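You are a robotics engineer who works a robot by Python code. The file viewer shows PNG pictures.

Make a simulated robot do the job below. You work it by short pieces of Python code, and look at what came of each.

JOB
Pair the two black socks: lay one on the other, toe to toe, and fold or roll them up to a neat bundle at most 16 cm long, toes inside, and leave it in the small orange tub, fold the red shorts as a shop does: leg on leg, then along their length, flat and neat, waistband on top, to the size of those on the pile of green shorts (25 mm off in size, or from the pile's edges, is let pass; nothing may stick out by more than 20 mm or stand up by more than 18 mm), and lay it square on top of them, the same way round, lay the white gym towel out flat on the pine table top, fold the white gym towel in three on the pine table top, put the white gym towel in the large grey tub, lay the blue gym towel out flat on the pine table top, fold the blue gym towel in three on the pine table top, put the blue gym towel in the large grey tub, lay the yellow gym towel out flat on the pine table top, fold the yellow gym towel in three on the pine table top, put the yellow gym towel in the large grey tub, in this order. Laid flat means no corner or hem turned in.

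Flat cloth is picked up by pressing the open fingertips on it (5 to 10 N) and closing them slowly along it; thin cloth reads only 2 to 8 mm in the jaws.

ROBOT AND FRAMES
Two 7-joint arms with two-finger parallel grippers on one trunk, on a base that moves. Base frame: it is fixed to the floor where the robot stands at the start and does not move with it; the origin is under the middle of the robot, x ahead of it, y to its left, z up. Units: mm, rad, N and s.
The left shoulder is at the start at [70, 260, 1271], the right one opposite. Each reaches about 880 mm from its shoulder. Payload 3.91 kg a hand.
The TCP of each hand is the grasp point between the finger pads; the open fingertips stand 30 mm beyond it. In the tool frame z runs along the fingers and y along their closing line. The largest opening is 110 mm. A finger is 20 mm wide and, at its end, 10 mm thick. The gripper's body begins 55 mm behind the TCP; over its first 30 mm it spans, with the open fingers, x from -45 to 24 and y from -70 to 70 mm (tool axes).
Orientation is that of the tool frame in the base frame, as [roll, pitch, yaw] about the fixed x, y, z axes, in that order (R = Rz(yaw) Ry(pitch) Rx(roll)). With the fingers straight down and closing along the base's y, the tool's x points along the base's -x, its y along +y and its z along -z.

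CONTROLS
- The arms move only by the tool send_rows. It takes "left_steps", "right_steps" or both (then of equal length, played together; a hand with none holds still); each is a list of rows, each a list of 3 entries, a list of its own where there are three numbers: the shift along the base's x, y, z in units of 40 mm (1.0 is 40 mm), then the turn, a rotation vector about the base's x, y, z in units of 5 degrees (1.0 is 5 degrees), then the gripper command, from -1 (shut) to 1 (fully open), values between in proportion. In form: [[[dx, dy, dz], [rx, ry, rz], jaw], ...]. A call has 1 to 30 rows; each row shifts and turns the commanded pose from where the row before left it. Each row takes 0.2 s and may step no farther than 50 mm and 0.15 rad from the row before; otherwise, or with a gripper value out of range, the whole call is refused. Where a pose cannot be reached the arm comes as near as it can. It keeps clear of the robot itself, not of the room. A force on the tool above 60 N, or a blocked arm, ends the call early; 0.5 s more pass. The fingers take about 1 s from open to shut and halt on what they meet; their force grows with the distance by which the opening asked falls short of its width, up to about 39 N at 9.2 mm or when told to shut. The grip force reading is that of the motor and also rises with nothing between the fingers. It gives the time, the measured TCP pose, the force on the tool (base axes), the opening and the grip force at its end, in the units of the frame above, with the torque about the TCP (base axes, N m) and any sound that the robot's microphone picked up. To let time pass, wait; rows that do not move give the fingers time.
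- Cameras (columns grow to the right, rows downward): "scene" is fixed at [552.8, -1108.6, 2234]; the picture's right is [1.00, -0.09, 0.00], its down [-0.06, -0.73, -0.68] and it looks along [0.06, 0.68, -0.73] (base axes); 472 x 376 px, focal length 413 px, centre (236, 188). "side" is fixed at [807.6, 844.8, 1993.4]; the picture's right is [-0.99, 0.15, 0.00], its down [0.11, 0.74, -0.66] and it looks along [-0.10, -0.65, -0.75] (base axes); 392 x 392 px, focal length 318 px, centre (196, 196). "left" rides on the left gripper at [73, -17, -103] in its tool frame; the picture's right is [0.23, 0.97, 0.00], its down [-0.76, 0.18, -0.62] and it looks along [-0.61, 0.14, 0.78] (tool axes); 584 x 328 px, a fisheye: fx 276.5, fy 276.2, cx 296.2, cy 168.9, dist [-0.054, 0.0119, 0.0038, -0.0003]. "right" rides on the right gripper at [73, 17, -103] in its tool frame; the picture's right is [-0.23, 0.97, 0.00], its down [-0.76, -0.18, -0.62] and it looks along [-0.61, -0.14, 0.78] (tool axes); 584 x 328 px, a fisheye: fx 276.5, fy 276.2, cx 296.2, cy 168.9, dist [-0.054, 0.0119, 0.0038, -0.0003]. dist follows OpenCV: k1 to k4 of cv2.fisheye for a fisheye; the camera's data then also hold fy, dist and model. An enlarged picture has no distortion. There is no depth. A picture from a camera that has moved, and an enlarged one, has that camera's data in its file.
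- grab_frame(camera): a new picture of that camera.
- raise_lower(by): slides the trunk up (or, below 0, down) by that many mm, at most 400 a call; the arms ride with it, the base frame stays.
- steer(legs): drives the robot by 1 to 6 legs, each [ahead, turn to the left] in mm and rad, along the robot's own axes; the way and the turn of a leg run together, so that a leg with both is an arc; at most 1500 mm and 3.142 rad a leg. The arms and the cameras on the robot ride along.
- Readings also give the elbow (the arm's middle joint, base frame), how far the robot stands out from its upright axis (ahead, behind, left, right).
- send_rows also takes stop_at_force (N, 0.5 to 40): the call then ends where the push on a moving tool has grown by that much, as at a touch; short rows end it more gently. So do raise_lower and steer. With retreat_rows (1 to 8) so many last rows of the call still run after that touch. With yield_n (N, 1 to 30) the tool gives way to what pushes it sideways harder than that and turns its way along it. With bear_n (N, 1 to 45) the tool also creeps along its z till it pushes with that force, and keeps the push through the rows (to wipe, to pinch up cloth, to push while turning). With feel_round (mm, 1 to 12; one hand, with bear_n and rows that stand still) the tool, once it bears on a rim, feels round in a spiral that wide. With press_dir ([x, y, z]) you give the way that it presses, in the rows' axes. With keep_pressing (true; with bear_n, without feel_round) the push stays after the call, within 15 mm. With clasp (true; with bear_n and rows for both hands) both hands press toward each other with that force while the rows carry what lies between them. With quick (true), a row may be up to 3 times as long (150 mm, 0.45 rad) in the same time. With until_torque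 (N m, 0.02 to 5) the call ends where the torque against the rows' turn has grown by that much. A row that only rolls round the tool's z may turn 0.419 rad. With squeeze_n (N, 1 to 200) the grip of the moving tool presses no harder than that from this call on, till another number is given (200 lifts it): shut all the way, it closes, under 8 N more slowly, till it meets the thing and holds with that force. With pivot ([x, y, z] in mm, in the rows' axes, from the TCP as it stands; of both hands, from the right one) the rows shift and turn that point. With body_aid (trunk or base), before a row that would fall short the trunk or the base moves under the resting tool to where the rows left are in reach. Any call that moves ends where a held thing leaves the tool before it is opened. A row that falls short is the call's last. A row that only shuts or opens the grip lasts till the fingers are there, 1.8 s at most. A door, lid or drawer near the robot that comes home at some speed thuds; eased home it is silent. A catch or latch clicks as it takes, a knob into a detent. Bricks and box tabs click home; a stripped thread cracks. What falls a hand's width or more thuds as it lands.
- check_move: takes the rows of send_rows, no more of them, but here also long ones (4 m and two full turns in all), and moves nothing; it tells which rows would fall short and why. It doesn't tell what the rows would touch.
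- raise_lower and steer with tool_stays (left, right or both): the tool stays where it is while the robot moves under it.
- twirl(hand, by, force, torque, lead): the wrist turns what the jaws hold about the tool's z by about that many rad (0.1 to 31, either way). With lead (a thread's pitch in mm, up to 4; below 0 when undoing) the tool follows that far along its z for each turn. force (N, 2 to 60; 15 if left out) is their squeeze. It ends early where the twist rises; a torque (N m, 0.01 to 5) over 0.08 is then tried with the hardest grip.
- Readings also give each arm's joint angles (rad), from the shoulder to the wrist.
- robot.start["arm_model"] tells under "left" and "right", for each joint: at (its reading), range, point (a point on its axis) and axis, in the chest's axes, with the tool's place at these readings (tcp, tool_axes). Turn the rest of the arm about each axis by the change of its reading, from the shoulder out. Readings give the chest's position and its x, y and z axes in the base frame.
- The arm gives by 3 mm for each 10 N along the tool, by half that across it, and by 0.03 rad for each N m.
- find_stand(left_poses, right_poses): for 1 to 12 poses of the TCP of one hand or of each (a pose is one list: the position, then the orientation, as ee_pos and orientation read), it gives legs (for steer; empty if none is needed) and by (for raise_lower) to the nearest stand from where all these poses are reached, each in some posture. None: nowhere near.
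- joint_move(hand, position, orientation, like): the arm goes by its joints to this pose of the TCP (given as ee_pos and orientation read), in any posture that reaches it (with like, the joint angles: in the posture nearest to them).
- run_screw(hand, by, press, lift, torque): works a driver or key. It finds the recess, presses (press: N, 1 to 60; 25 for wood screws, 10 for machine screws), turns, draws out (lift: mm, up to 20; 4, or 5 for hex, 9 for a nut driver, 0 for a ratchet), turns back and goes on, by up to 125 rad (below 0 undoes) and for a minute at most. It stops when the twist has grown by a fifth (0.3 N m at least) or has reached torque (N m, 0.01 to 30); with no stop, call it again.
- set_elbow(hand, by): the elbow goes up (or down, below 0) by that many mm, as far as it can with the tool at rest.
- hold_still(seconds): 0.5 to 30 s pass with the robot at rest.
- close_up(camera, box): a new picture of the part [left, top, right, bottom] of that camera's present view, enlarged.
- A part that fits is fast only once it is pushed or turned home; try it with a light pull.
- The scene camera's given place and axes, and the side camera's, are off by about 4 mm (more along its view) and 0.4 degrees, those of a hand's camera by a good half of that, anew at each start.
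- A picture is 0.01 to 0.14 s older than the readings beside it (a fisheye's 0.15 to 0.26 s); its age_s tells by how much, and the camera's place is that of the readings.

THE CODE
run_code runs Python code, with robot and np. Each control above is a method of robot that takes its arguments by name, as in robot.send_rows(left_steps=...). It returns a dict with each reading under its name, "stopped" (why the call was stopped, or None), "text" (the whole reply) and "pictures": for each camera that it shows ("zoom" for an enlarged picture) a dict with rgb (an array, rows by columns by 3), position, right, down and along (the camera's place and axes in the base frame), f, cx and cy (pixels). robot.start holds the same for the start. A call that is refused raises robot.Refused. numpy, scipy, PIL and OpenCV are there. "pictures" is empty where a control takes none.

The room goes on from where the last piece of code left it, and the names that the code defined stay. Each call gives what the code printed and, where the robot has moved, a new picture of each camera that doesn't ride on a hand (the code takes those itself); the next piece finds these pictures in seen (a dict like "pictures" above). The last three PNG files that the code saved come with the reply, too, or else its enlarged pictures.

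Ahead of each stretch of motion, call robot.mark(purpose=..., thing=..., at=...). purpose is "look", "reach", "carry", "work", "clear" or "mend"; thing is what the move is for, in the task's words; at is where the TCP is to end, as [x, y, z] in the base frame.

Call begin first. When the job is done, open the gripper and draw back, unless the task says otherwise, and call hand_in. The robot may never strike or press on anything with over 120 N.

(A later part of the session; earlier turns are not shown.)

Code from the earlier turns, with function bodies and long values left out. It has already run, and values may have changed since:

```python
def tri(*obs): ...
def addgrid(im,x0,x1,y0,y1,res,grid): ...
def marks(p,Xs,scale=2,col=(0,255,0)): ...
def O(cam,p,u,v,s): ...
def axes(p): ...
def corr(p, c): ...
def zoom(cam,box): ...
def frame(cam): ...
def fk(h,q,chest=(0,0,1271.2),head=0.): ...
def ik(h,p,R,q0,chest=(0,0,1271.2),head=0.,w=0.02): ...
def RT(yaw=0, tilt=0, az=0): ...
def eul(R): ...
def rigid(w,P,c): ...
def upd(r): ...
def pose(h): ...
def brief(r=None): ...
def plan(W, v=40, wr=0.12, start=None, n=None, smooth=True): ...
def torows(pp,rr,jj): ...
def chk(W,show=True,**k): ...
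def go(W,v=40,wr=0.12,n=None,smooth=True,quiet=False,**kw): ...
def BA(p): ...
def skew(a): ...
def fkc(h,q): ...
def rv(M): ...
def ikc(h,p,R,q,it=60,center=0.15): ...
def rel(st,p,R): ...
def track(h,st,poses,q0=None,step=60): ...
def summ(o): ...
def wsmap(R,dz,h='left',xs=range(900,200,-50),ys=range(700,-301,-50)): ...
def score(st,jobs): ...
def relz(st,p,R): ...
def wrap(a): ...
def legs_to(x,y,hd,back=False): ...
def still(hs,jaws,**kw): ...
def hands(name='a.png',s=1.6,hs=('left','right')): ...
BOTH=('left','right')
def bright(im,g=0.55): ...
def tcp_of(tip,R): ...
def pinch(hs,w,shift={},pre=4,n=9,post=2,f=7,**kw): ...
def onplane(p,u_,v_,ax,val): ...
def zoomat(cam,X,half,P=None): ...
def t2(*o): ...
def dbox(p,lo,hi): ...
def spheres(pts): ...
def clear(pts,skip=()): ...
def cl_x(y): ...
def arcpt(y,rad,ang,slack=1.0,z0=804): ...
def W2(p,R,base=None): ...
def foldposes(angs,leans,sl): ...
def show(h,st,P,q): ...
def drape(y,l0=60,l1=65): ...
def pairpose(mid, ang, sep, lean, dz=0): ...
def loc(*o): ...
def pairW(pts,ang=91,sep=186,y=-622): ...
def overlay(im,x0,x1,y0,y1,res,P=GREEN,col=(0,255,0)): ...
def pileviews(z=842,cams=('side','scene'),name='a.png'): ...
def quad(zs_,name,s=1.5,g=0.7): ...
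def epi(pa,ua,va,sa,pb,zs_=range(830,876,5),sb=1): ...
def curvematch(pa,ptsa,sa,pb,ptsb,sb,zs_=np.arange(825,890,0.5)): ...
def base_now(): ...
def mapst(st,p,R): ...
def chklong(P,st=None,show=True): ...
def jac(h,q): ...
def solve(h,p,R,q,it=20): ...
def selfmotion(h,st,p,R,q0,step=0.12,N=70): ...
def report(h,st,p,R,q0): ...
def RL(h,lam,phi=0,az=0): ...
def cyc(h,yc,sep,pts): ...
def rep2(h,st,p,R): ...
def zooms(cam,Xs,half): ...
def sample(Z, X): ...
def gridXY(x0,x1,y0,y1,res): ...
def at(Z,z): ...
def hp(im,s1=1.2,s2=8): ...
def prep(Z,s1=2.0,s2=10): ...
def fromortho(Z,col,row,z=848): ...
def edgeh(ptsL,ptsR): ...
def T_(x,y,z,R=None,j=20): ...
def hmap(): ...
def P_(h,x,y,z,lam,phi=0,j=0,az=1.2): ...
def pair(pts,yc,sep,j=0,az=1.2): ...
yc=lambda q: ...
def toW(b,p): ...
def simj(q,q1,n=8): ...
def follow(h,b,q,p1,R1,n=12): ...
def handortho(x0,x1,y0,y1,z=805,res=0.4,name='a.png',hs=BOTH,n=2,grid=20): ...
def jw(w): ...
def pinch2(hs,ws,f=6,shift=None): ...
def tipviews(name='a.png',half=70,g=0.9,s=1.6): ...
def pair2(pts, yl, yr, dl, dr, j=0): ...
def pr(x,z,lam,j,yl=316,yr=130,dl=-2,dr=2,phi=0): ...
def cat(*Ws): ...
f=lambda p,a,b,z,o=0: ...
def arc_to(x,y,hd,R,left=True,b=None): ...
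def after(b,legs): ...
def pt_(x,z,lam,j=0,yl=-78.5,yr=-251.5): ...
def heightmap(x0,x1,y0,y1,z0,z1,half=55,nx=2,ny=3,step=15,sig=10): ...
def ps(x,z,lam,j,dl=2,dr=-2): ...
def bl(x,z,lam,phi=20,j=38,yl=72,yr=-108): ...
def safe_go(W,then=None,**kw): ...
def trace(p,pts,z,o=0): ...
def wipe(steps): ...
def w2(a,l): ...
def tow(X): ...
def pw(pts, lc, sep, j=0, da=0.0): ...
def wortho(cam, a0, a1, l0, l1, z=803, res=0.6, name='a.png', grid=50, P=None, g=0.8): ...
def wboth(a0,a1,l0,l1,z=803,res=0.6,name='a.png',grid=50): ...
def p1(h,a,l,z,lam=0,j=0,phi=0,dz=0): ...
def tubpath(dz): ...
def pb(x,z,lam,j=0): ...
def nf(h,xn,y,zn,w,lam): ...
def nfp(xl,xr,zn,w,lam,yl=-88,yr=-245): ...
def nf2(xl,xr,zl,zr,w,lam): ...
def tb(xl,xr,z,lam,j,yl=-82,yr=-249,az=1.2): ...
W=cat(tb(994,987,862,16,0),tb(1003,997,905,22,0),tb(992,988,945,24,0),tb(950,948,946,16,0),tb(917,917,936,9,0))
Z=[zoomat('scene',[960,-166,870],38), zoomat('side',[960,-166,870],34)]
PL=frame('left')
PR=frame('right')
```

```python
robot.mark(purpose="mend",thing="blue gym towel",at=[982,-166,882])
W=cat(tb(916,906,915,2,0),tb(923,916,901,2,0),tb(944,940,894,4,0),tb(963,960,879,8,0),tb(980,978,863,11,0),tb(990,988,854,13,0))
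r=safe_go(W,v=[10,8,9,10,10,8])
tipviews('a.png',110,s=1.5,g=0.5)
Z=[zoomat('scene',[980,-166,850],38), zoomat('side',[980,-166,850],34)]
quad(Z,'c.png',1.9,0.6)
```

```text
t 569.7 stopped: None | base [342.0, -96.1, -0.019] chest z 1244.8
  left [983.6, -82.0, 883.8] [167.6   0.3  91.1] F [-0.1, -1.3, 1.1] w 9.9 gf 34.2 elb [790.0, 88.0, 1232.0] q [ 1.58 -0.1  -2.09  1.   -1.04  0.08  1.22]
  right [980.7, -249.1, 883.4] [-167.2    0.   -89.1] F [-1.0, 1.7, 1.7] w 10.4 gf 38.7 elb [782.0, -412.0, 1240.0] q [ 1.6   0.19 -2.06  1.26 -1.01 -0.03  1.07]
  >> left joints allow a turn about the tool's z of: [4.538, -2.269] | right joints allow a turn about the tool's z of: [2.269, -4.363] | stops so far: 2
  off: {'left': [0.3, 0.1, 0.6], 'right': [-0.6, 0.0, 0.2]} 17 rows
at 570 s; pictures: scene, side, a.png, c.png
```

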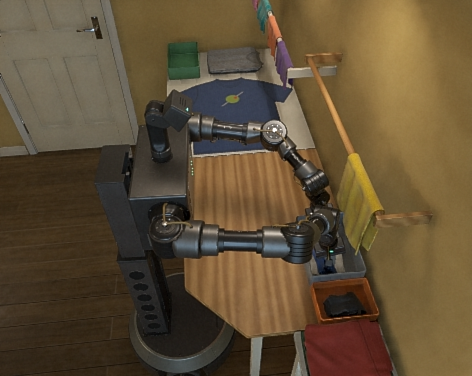

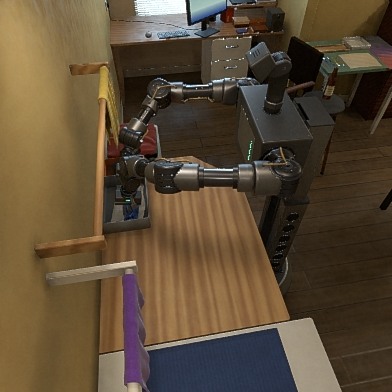

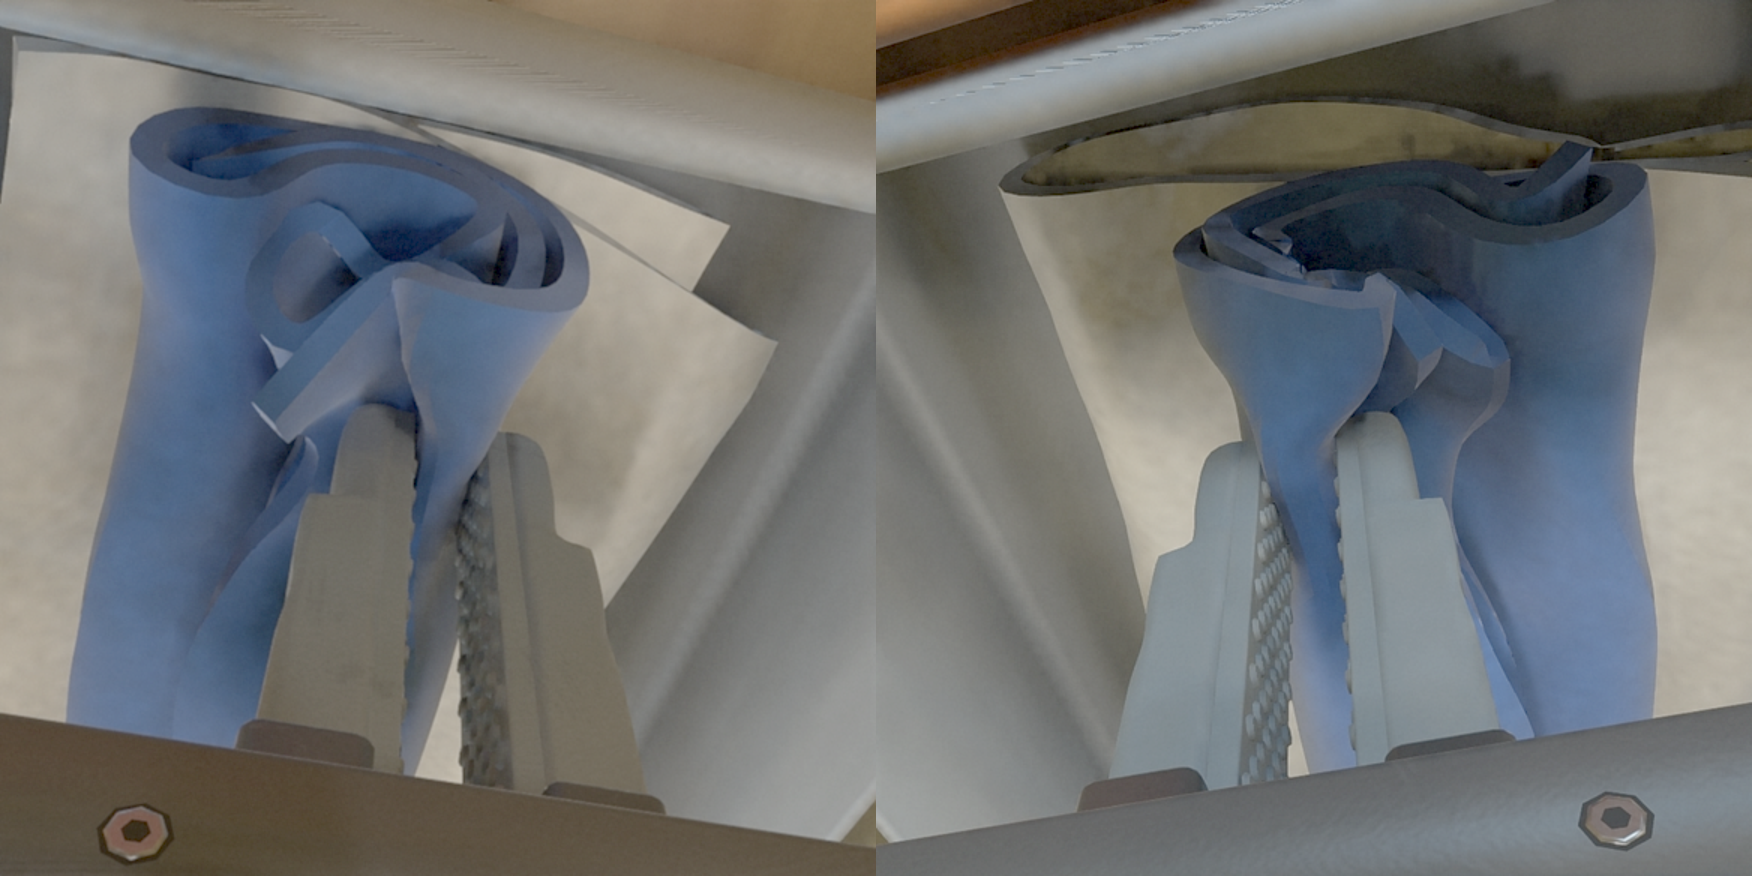

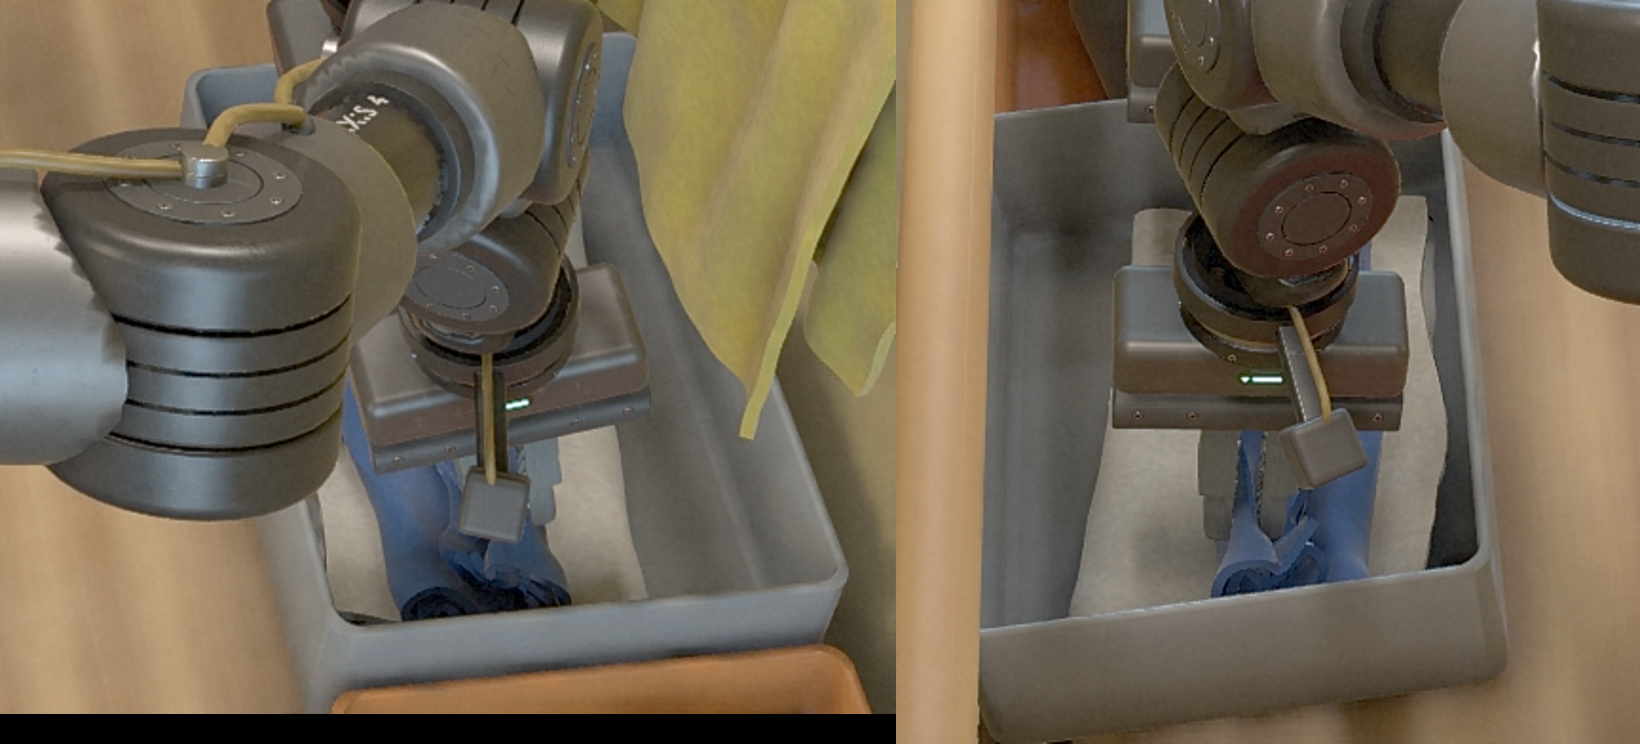

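```python
PL=frame('left'); PR=frame('right')
TV=tipviews('a.png',110,s=1.5,g=0.5)
for zz in (835,842):
    print(zz,'L',onplane(TV[0],130/1.5,150/1.5,2,zz).round(0),onplane(TV[0],70/1.5,700/1.5,2,zz).round(0),'R',onplane(TV[1],(1650-876)/1.5,190/1.5,2,zz).round(0),onplane(TV[1],(1657-876)/1.5,650/1.5,2,zz).round(0))
print('side',onplane(Z[1],(1368-896)/1.9,560/1.9,2,838).round(0),'scene',onplane(Z[0],400/1.9,608/1.9,2,838).round(0))
```

```text
835 L [940. -49. 835.] [ 932. -162.  835.] R [ 933. -279.  835.] [ 930. -189.  835.]
842 L [940. -47. 842.] [ 932. -154.  842.] R [ 934. -281.  842.] [ 931. -195.  842.]
side [942. -67. 838.] scene [ 935. -279.  838.]
at 570 s; pictures: a.png
```

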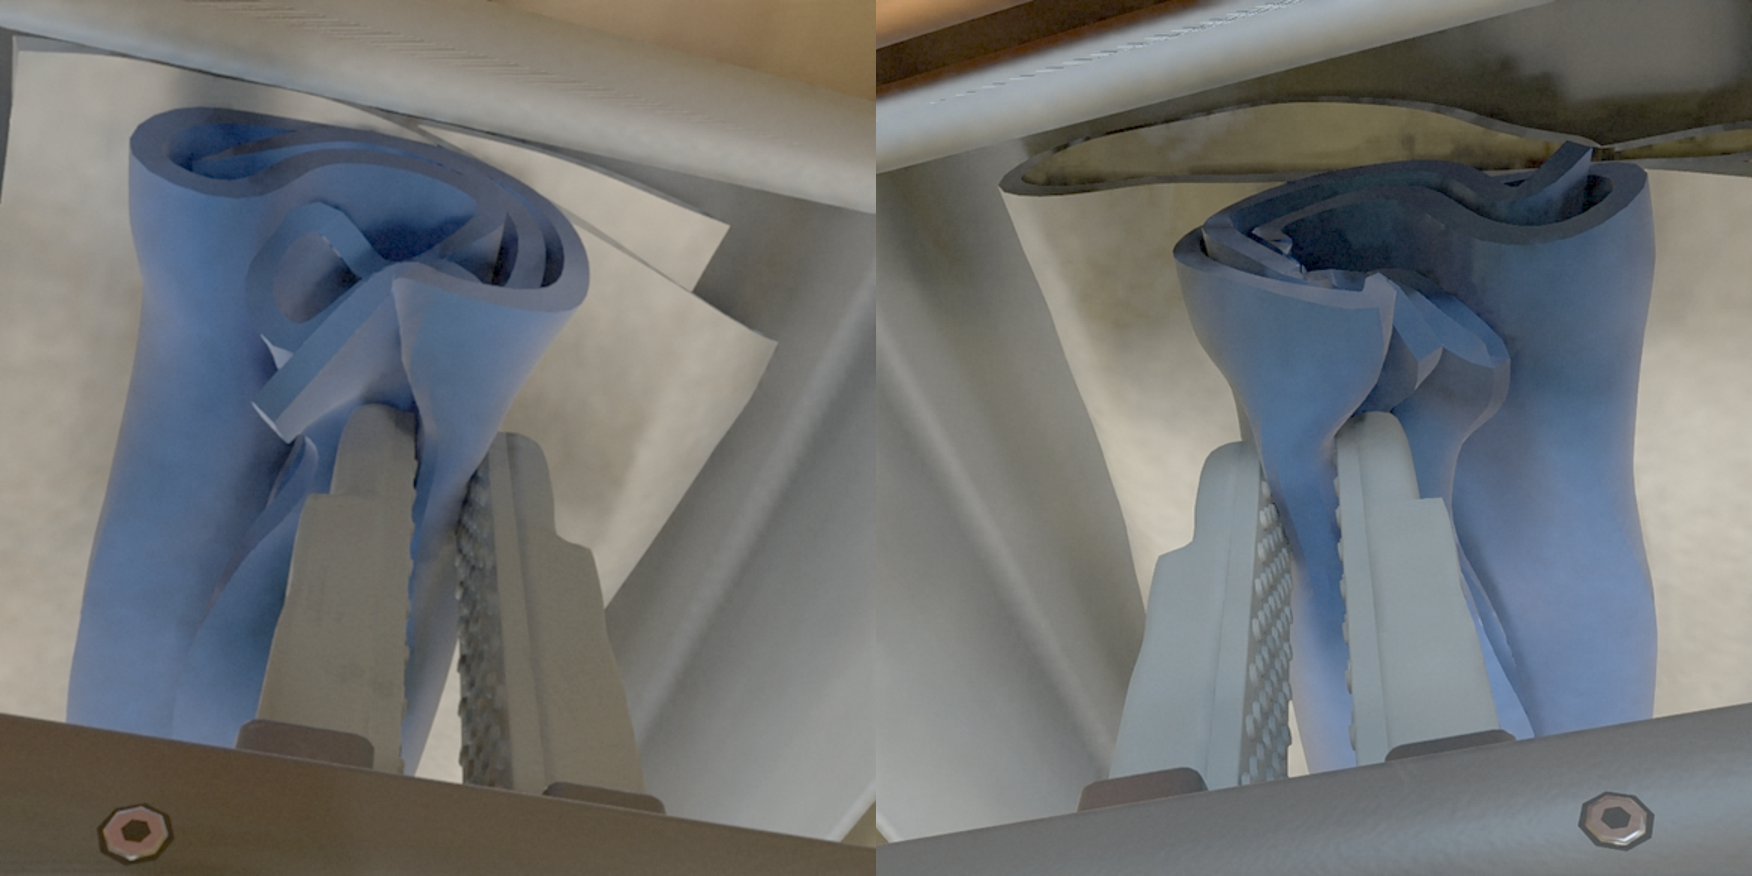

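```python
robot.mark(purpose="mend",thing="blue gym towel",at=[968,-166,920])
W=cat(tb(994,992,858,13,24),tb(998,996,868,15,44),tb(982,980,893,22,60))
r=go(W,n=[3,2,3],smooth=False)
tipviews('a.png',110,s=1.5,g=0.5)
Z=[zoomat('scene',[980,-166,850],38), zoomat('side',[980,-166,850],34)]
quad(Z,'c.png',1.9,0.6)
handortho(890,1110,{'left':-190,'right':-320},{'left':-15,'right':-145},z=853,res=0.3,name='b.png',n=2,grid=20)
```

```text
t 571.9 stopped: None | base [342.0, -96.1, -0.019] chest z 1247.7
  left [970.8, -81.7, 920.1] [157.3   0.   91.2] F [0.2, 0.7, 0.7] w 60.3 gf 0.0 elb [793.0, 114.0, 1267.0] q [ 1.66 -0.03 -2.07  1.32 -1.04 -0.18  1.42]
  right [968.7, -248.8, 921.4] [-1.579e+02 -1.000e-01 -8.860e+01] F [-0.2, 0.5, 0.5] w 60.1 gf 0.1 elb [776.0, -441.0, 1269.0] q [ 1.67  0.27 -2.04  1.52 -0.99 -0.25  1.2 ]
  >> left joints allow a turn about the tool's z of: [4.712, -1.92] | right joints allow a turn about the tool's z of: [2.094, -4.363] | stops so far: 2
  off: {'left': [0.0, 0.5, -0.7], 'right': [-0.1, 0.4, 0.6]} 8 rows
at 572 s; pictures: scene, side, a.png, c.png, b.png
```

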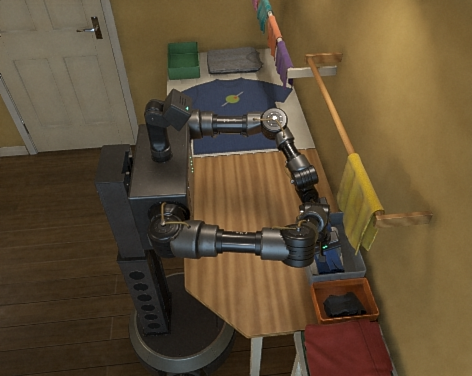

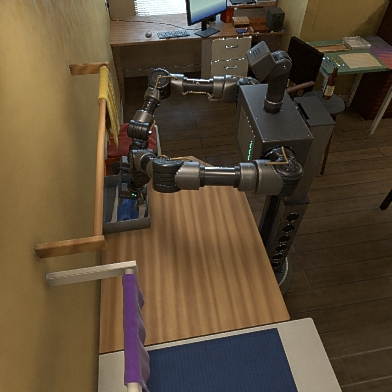

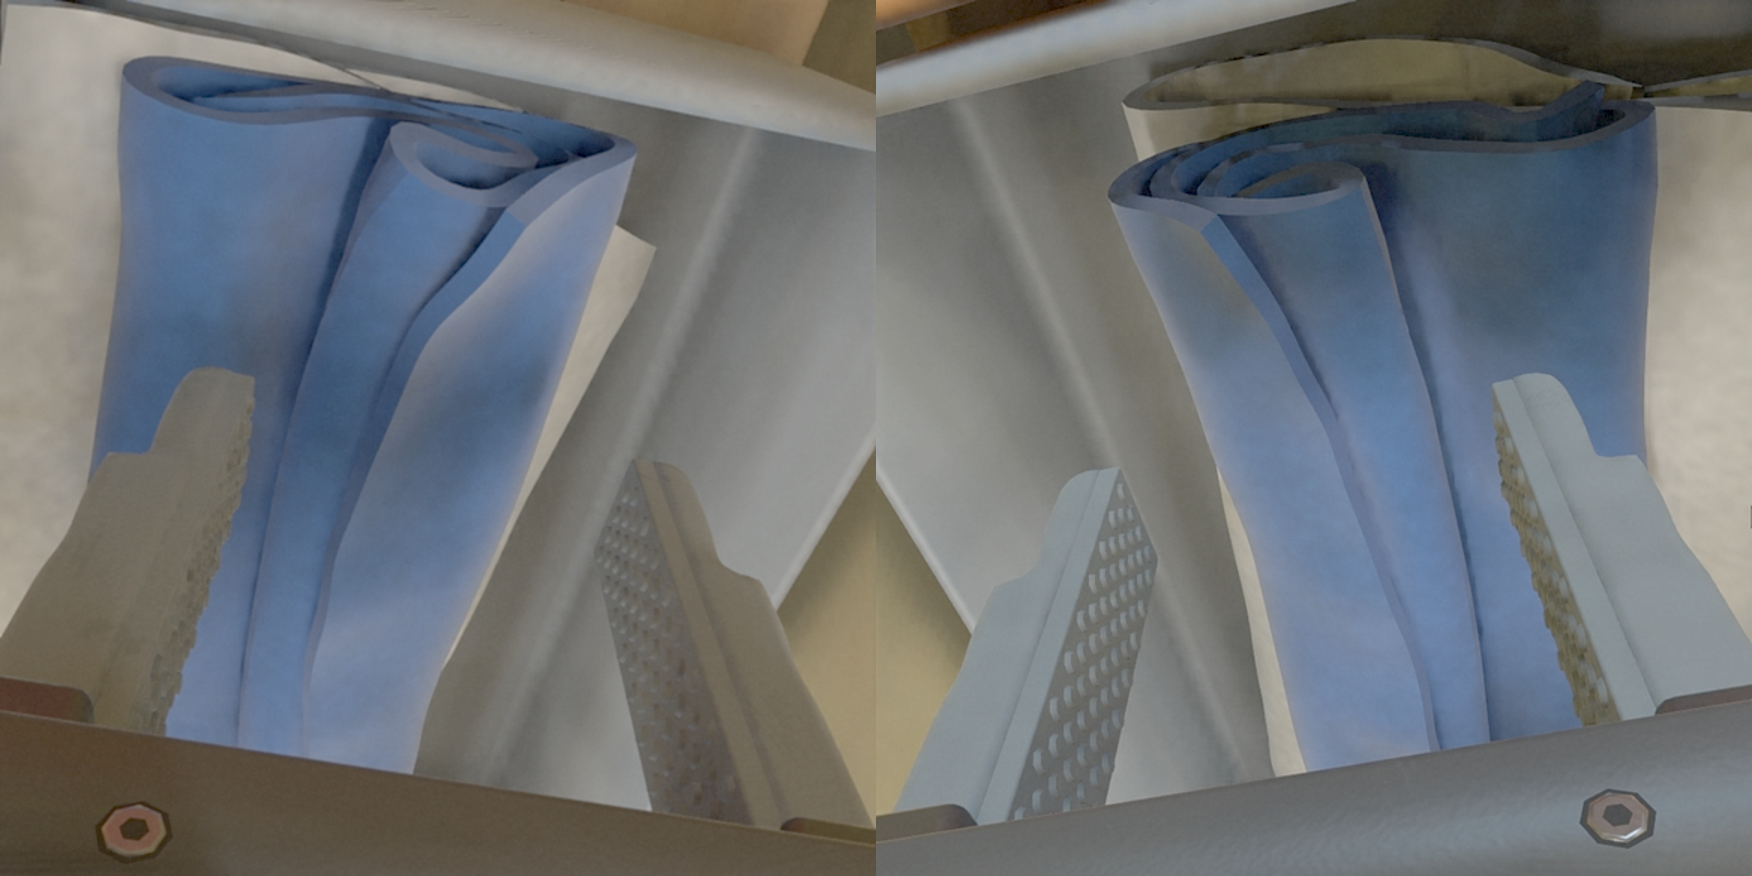

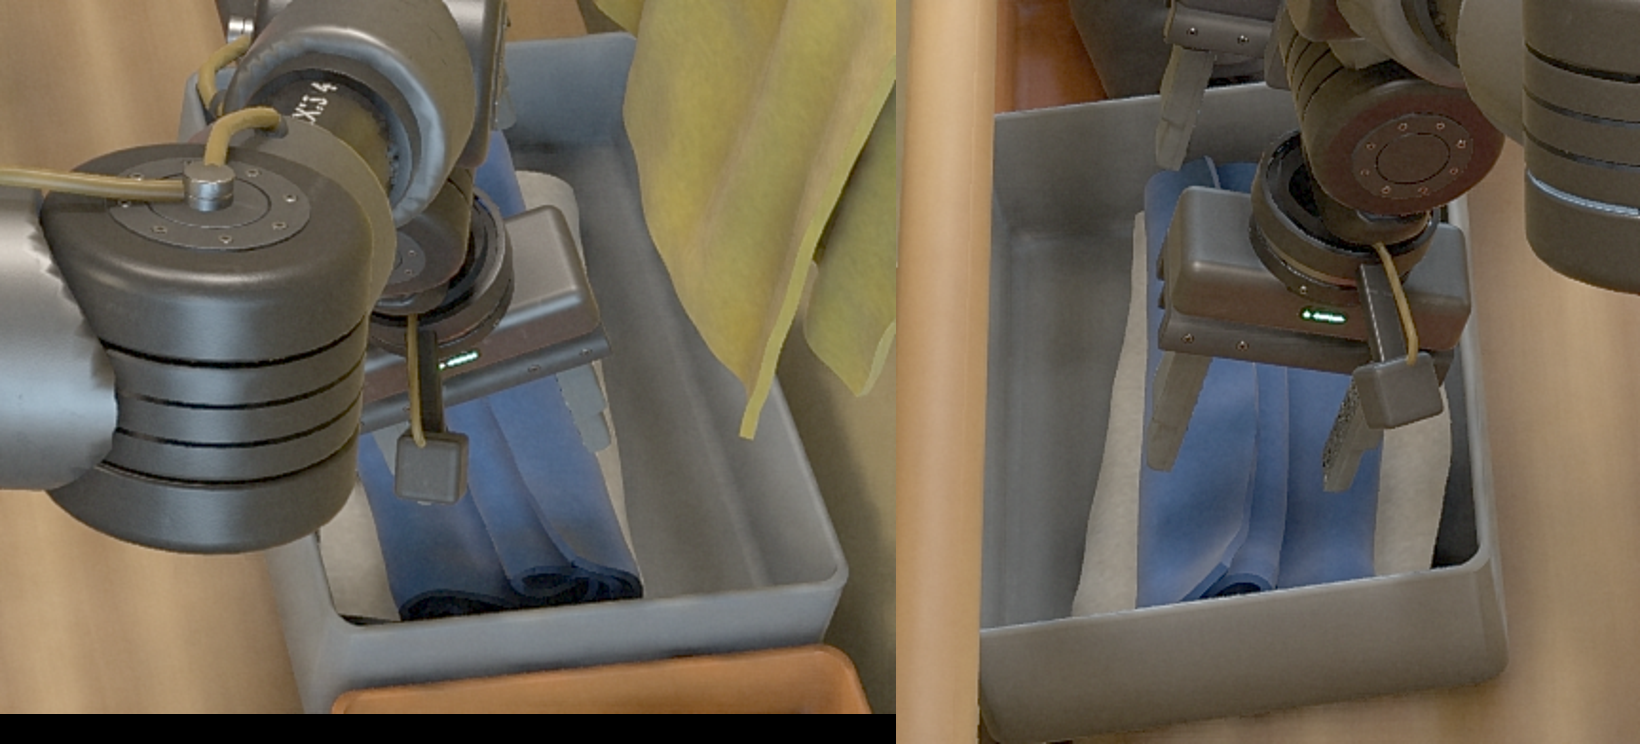

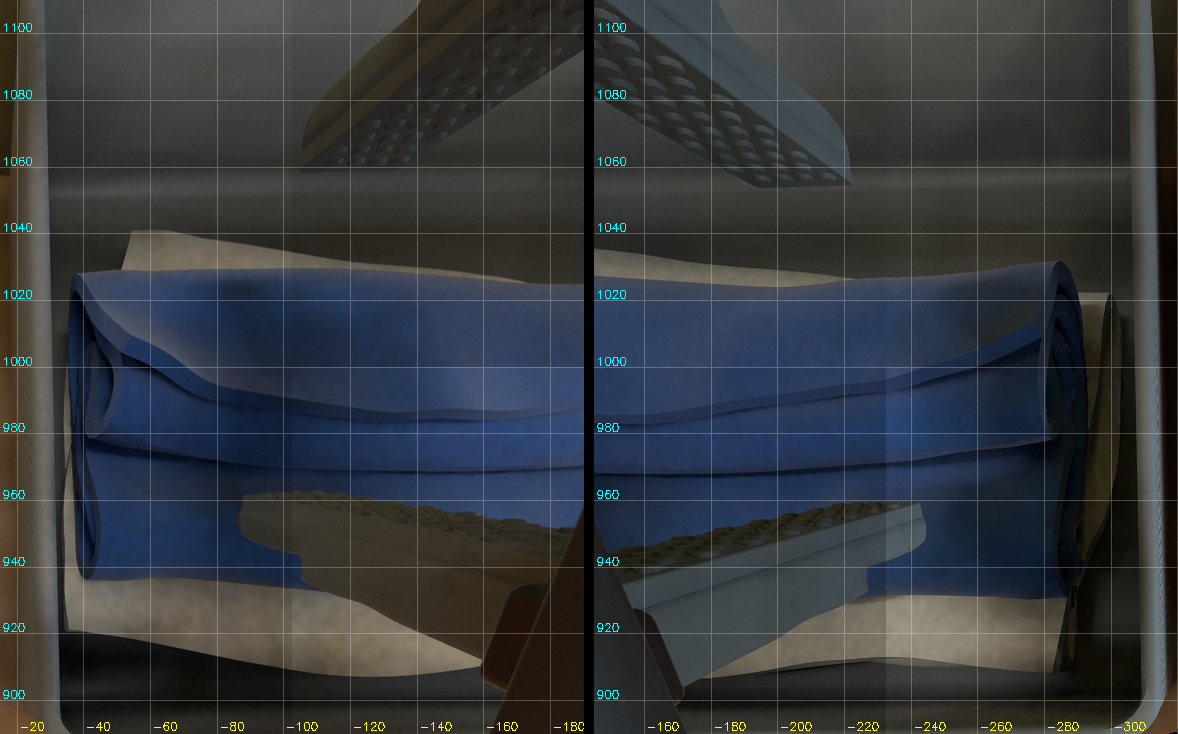

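```python
TV=tipviews('a.png',110,s=1.5,g=0.5)
print('R tube',t2((TV[1],1365-876,180,1.5),(Z[0],512,577,1.9)))
print('R flap',t2((TV[1],1200-876,226,1.5),(Z[0],574,558,1.9)))
print('R fold',t2((TV[1],1110-876,195,1.5),(Z[0],642,583,1.9)))
print('R crease2',t2((TV[1],1655-876,112,1.5),(Z[0],400,610,1.9)), 'top',t2((TV[1],1540-876,150,1.5),(Z[0],440,590,1.9)))
print('L flap',t2((TV[0],522,228,1.5),(Z[1],1220-896,561,1.9)))
print('L tube',t2((TV[0],390,140,1.5),(Z[1],1274-896,585,1.9)))
heightmap(930,1040,-285,-50,825,885,half=50,nx=1,ny=3,step=10)
```

```text
R tube (array([ 976., -284.,  862.]), array([1.2, 1.2]))
R flap (array([1001., -283.,  873.]), array([0.1, 0.1]))
R fold (array([1033., -284.,  851.]), array([0.2, 0.2]))
R crease2 (array([ 932., -285.,  846.]), array([0.6, 0.6])) top (array([ 947., -284.,  858.]), array([0.4, 0.4]))
L flap (array([997., -49., 872.]), array([0.1, 0.1]))
L tube (array([977., -42., 860.]), array([0.7, 0.7]))
1035   .   .   .   .   .  31  44  43  41  40   .  42  41   .   .   .   .  40  37  35  35   .   .   .
1025   .   .   .   .   .   .   .   .   .   .   .   .   .   .   .   .   .   .   .   .   .   .   .   .
1016   .   .   .   .   .   .   .   .   .   .   .   .   .   .   .   .   .   .   .   .   .   .   .   .
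1006   .   .   .   .   .   .   .   .   .   .   .   .   .   .   .   .   .   .   .   .   .   .   .   .
 996   .   .   .   .   .   .   .   .   .   .  35  39  47   .   .   .   .   .   .   .   .   .  63   .
 987   .   .   .   .   .   .   .   .   .   .  35  39  48  52  51  25  25  25   .   .   .   .   .   .
 977   .   .   .   .   .   .   .   .   .  43  42  43  27  26  25  29  28  27   .   .   .   .   .   .
 968   .   .   .   .   .   .   .   .   .  49  53  61   .  36  35  35   .   .   .   .   .   .   .   .
 958   .   .   .   .   .   .   .   .   .   .   .   .   .   .   .   .   .   .   .   .   .   .   .   .
 948   .   .   .   .   .   .   .   .   .   .   .   .   .   .   .   .   .   .   .   .   .   .   .   .
 939   .   .   .   .   .   .   .   .   .   .   .   .   .   .   .   .   .   .   .   .   .   .   .   .
      54  64  74  83  93 102 112 122 131 141 150 160 170 179 189 198 208 218 227 237 246 256 266 275
at 572 s; pictures: a.png
```

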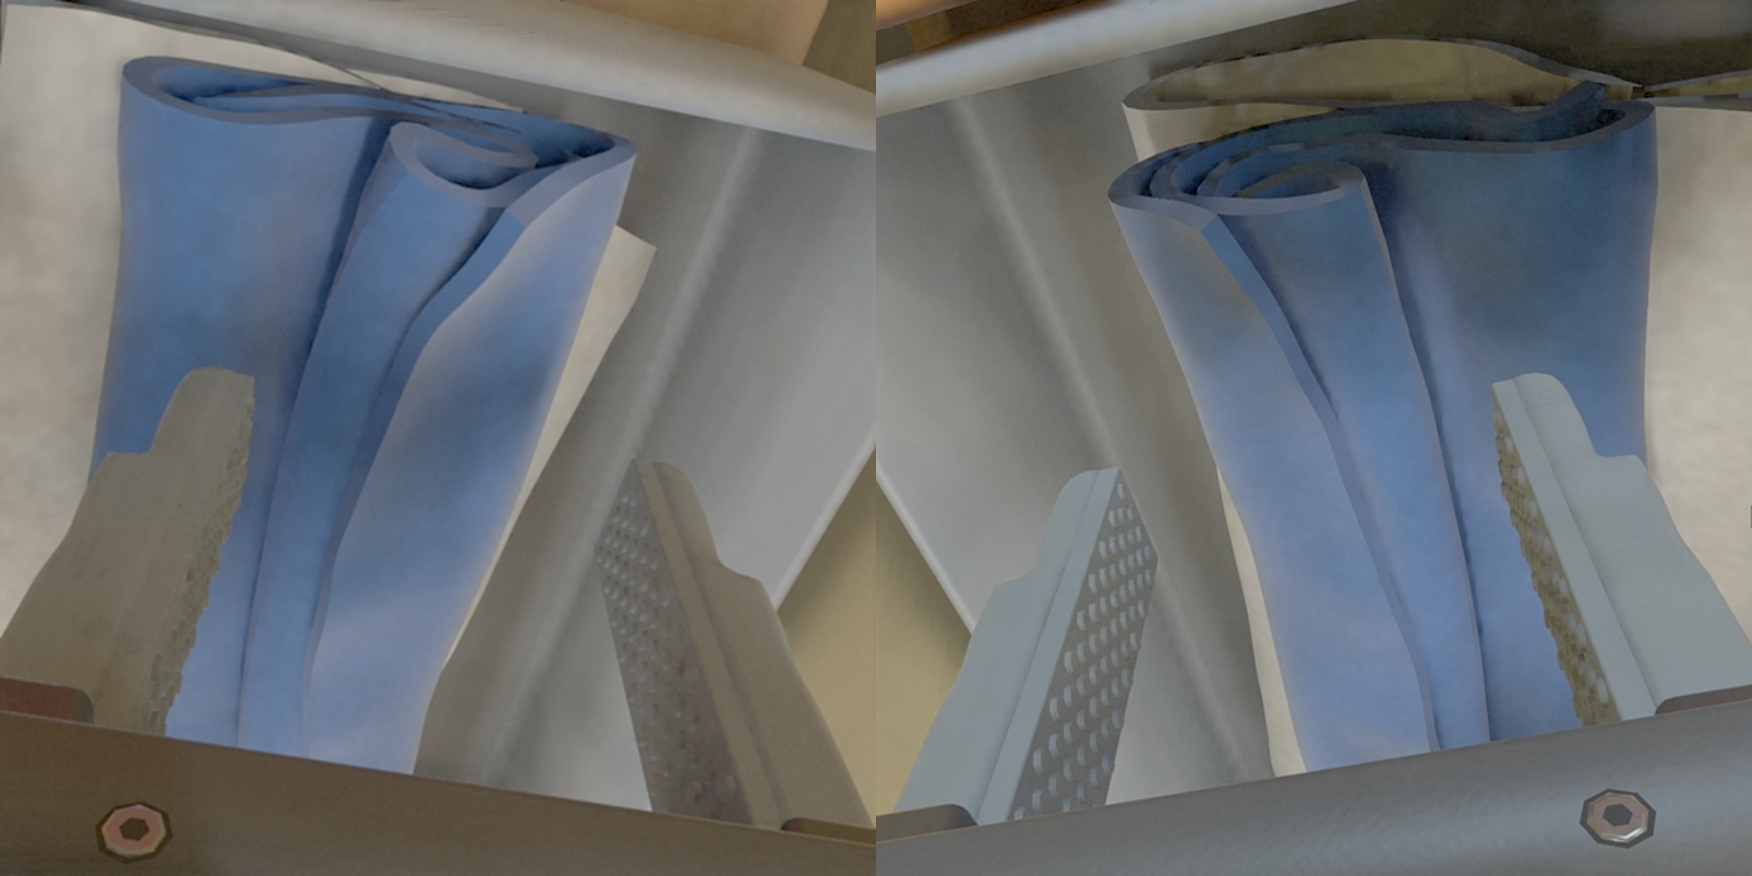

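```python
robot.mark(purpose="mend",thing="blue gym towel",at=[1035,-166,925])
W=cat(nfp(960,960,868,62,25),nfp(964,964,851,62,27),nfp(1010,1012,851,56,36),nfp(1045,1049,851,42,40),nfp(1062,1067,850,26,40),nfp(1058,1062,872,26,40),nfp(1030,1033,900,30,40))
r=safe_go(W,n=[2,2,5,4,3,2,2],smooth=False)
hands('a.png',1.7)
Z=[zoomat('scene',[1000,-166,850],38), zoomat('side',[1000,-166,850],34)]
quad(Z,'c.png',1.9,0.6)
handortho(890,1110,{'left':-190,'right':-320},{'left':-15,'right':-145},z=843,res=0.3,name='b.png',n=2,grid=20)
```

```text
t 577.0 stopped: None | base [342.0, -96.1, -0.019] chest z 1248.3
  left [1021.5, -88.7, 932.7] [140.2  -0.3  91.3] F [0.1, 1.5, 0.7] w 30.2 gf 0.1 elb [792.0, 103.0, 1257.0] q [ 1.64 -0.06 -2.11  1.27 -0.96 -0.47  1.4 ]
  right [1025.3, -245.6, 932.5] [-140.1    0.   -88.9] F [-0.7, 0.4, 0.7] w 29.9 gf 0.1 elb [777.0, -442.0, 1259.0] q [ 1.64  0.27 -2.09  1.49 -0.8  -0.54  1.13]
  >> left joints allow a turn about the tool's z of: [4.712, -4.887] | right joints allow a turn about the tool's z of: [5.236, -4.363] | stops so far: 2
  off: {'left': [-0.7, -0.3, 0.1], 'right': [0.1, -0.2, -0.1]} 20 rows
at 577 s; pictures: scene, side, a.png, c.png, b.png
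```

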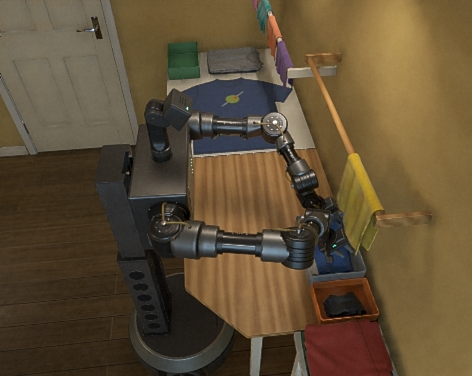

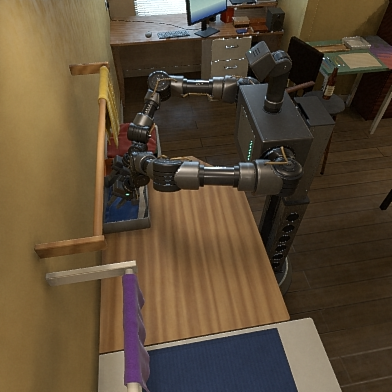

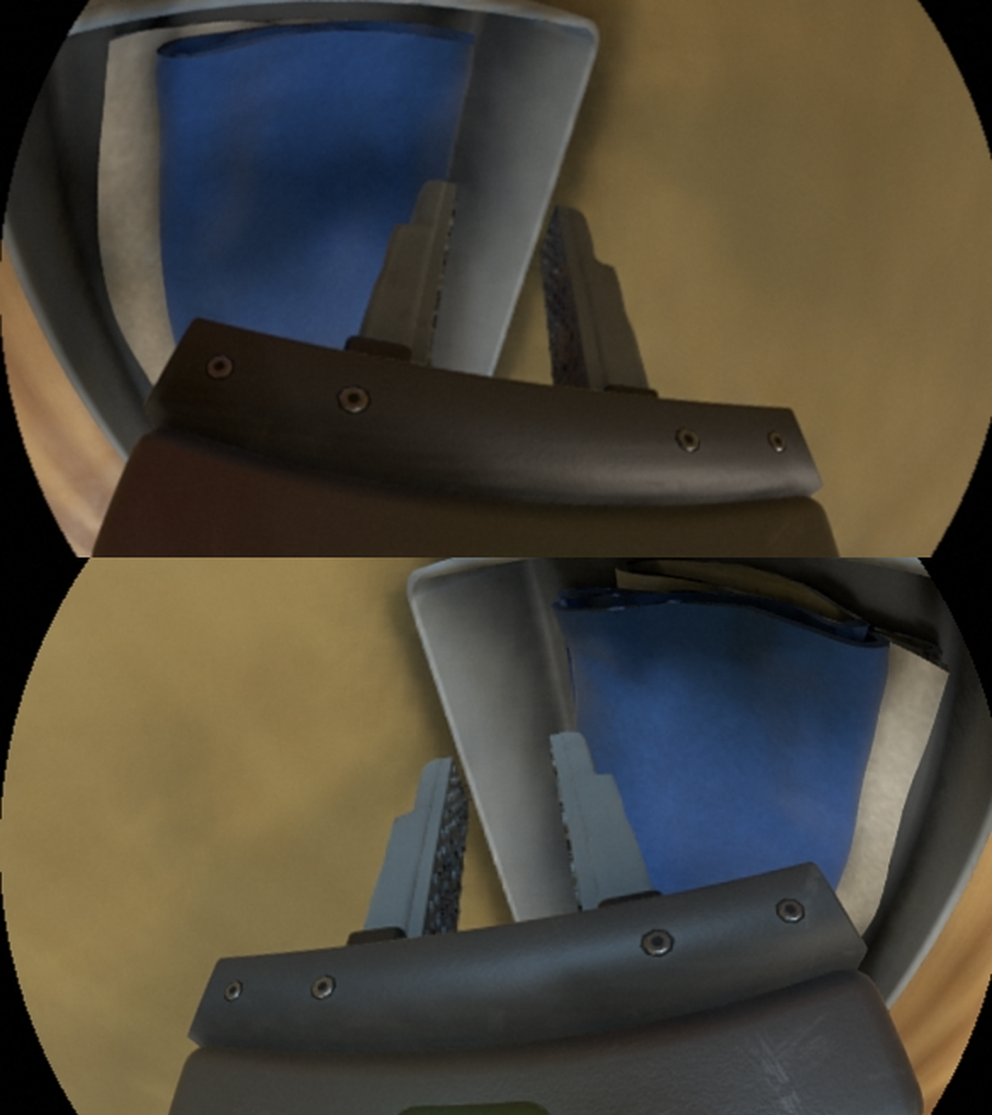

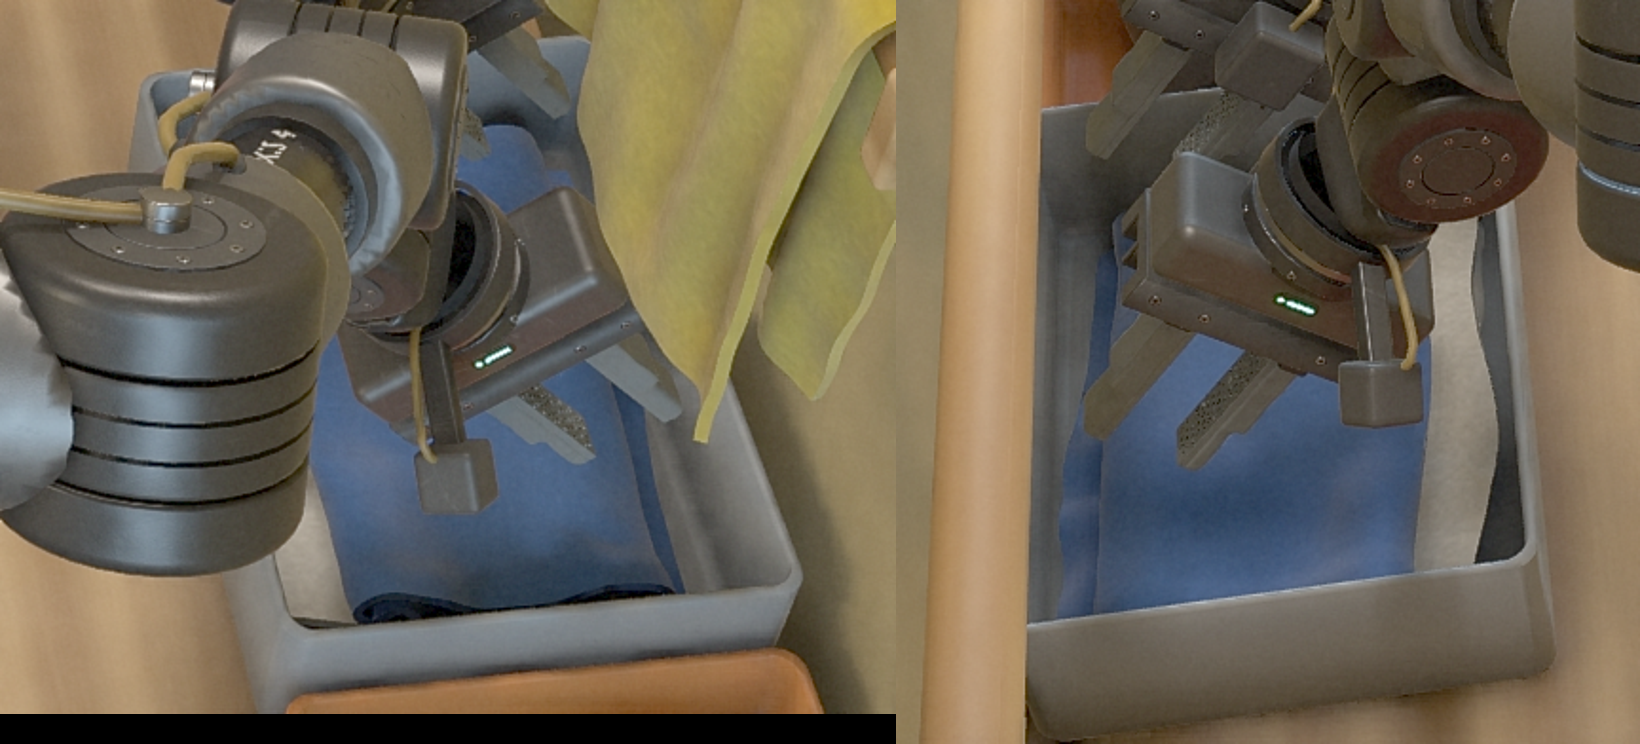

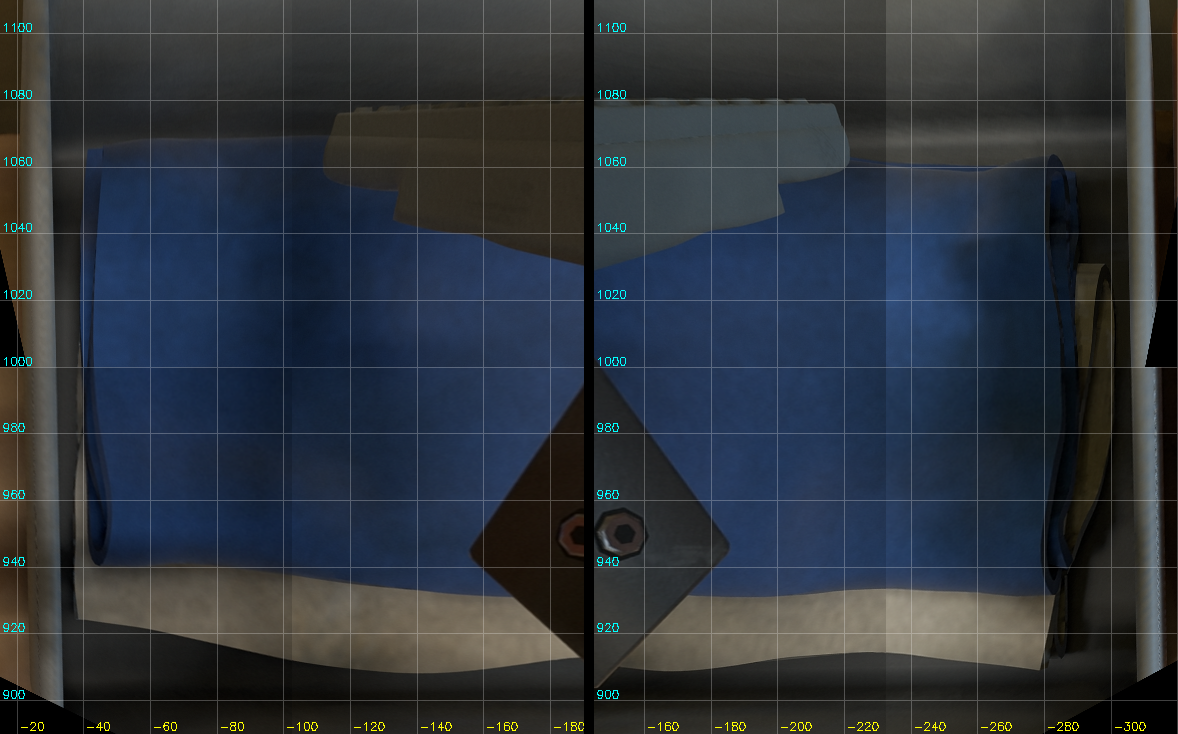

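```python
for zz in (810,825): print(zz,'side crease',onplane(Z[1],(1100-896)/1.9,540/1.9,2,zz+10).round(0),'hem',onplane(Z[1],(1060-896)/1.9,540/1.9,2,zz).round(0),'scene crease',onplane(Z[0],655/1.9,540/1.9,2,zz+10).round(0),'hem',onplane(Z[0],672/1.9,540/1.9,2,zz).round(0))
Y=[zoomat('scene',[990,-305,1180],30), zoomat('side',[990,-305,1190],22)]
print(quad(Y,'a.png',2.0,0.6))
Y2=[zoomat('scene',[990,-305,1260],48), zoomat('side',[990,-305,1260],40)]
print(quad(Y2,'b.png',2.0,0.6))
```

```text
810 side crease [1076. -109.  820.] hem [1095. -119.  810.] scene crease [1075. -245.  820.] hem [1085. -240.  810.]
825 side crease [1072.  -97.  835.] hem [1091. -107.  825.] scene crease [1069. -254.  835.] hem [1080. -249.  825.]
[0, 944]
[0, 944]
at 577 s; pictures: a.png, b.png
```

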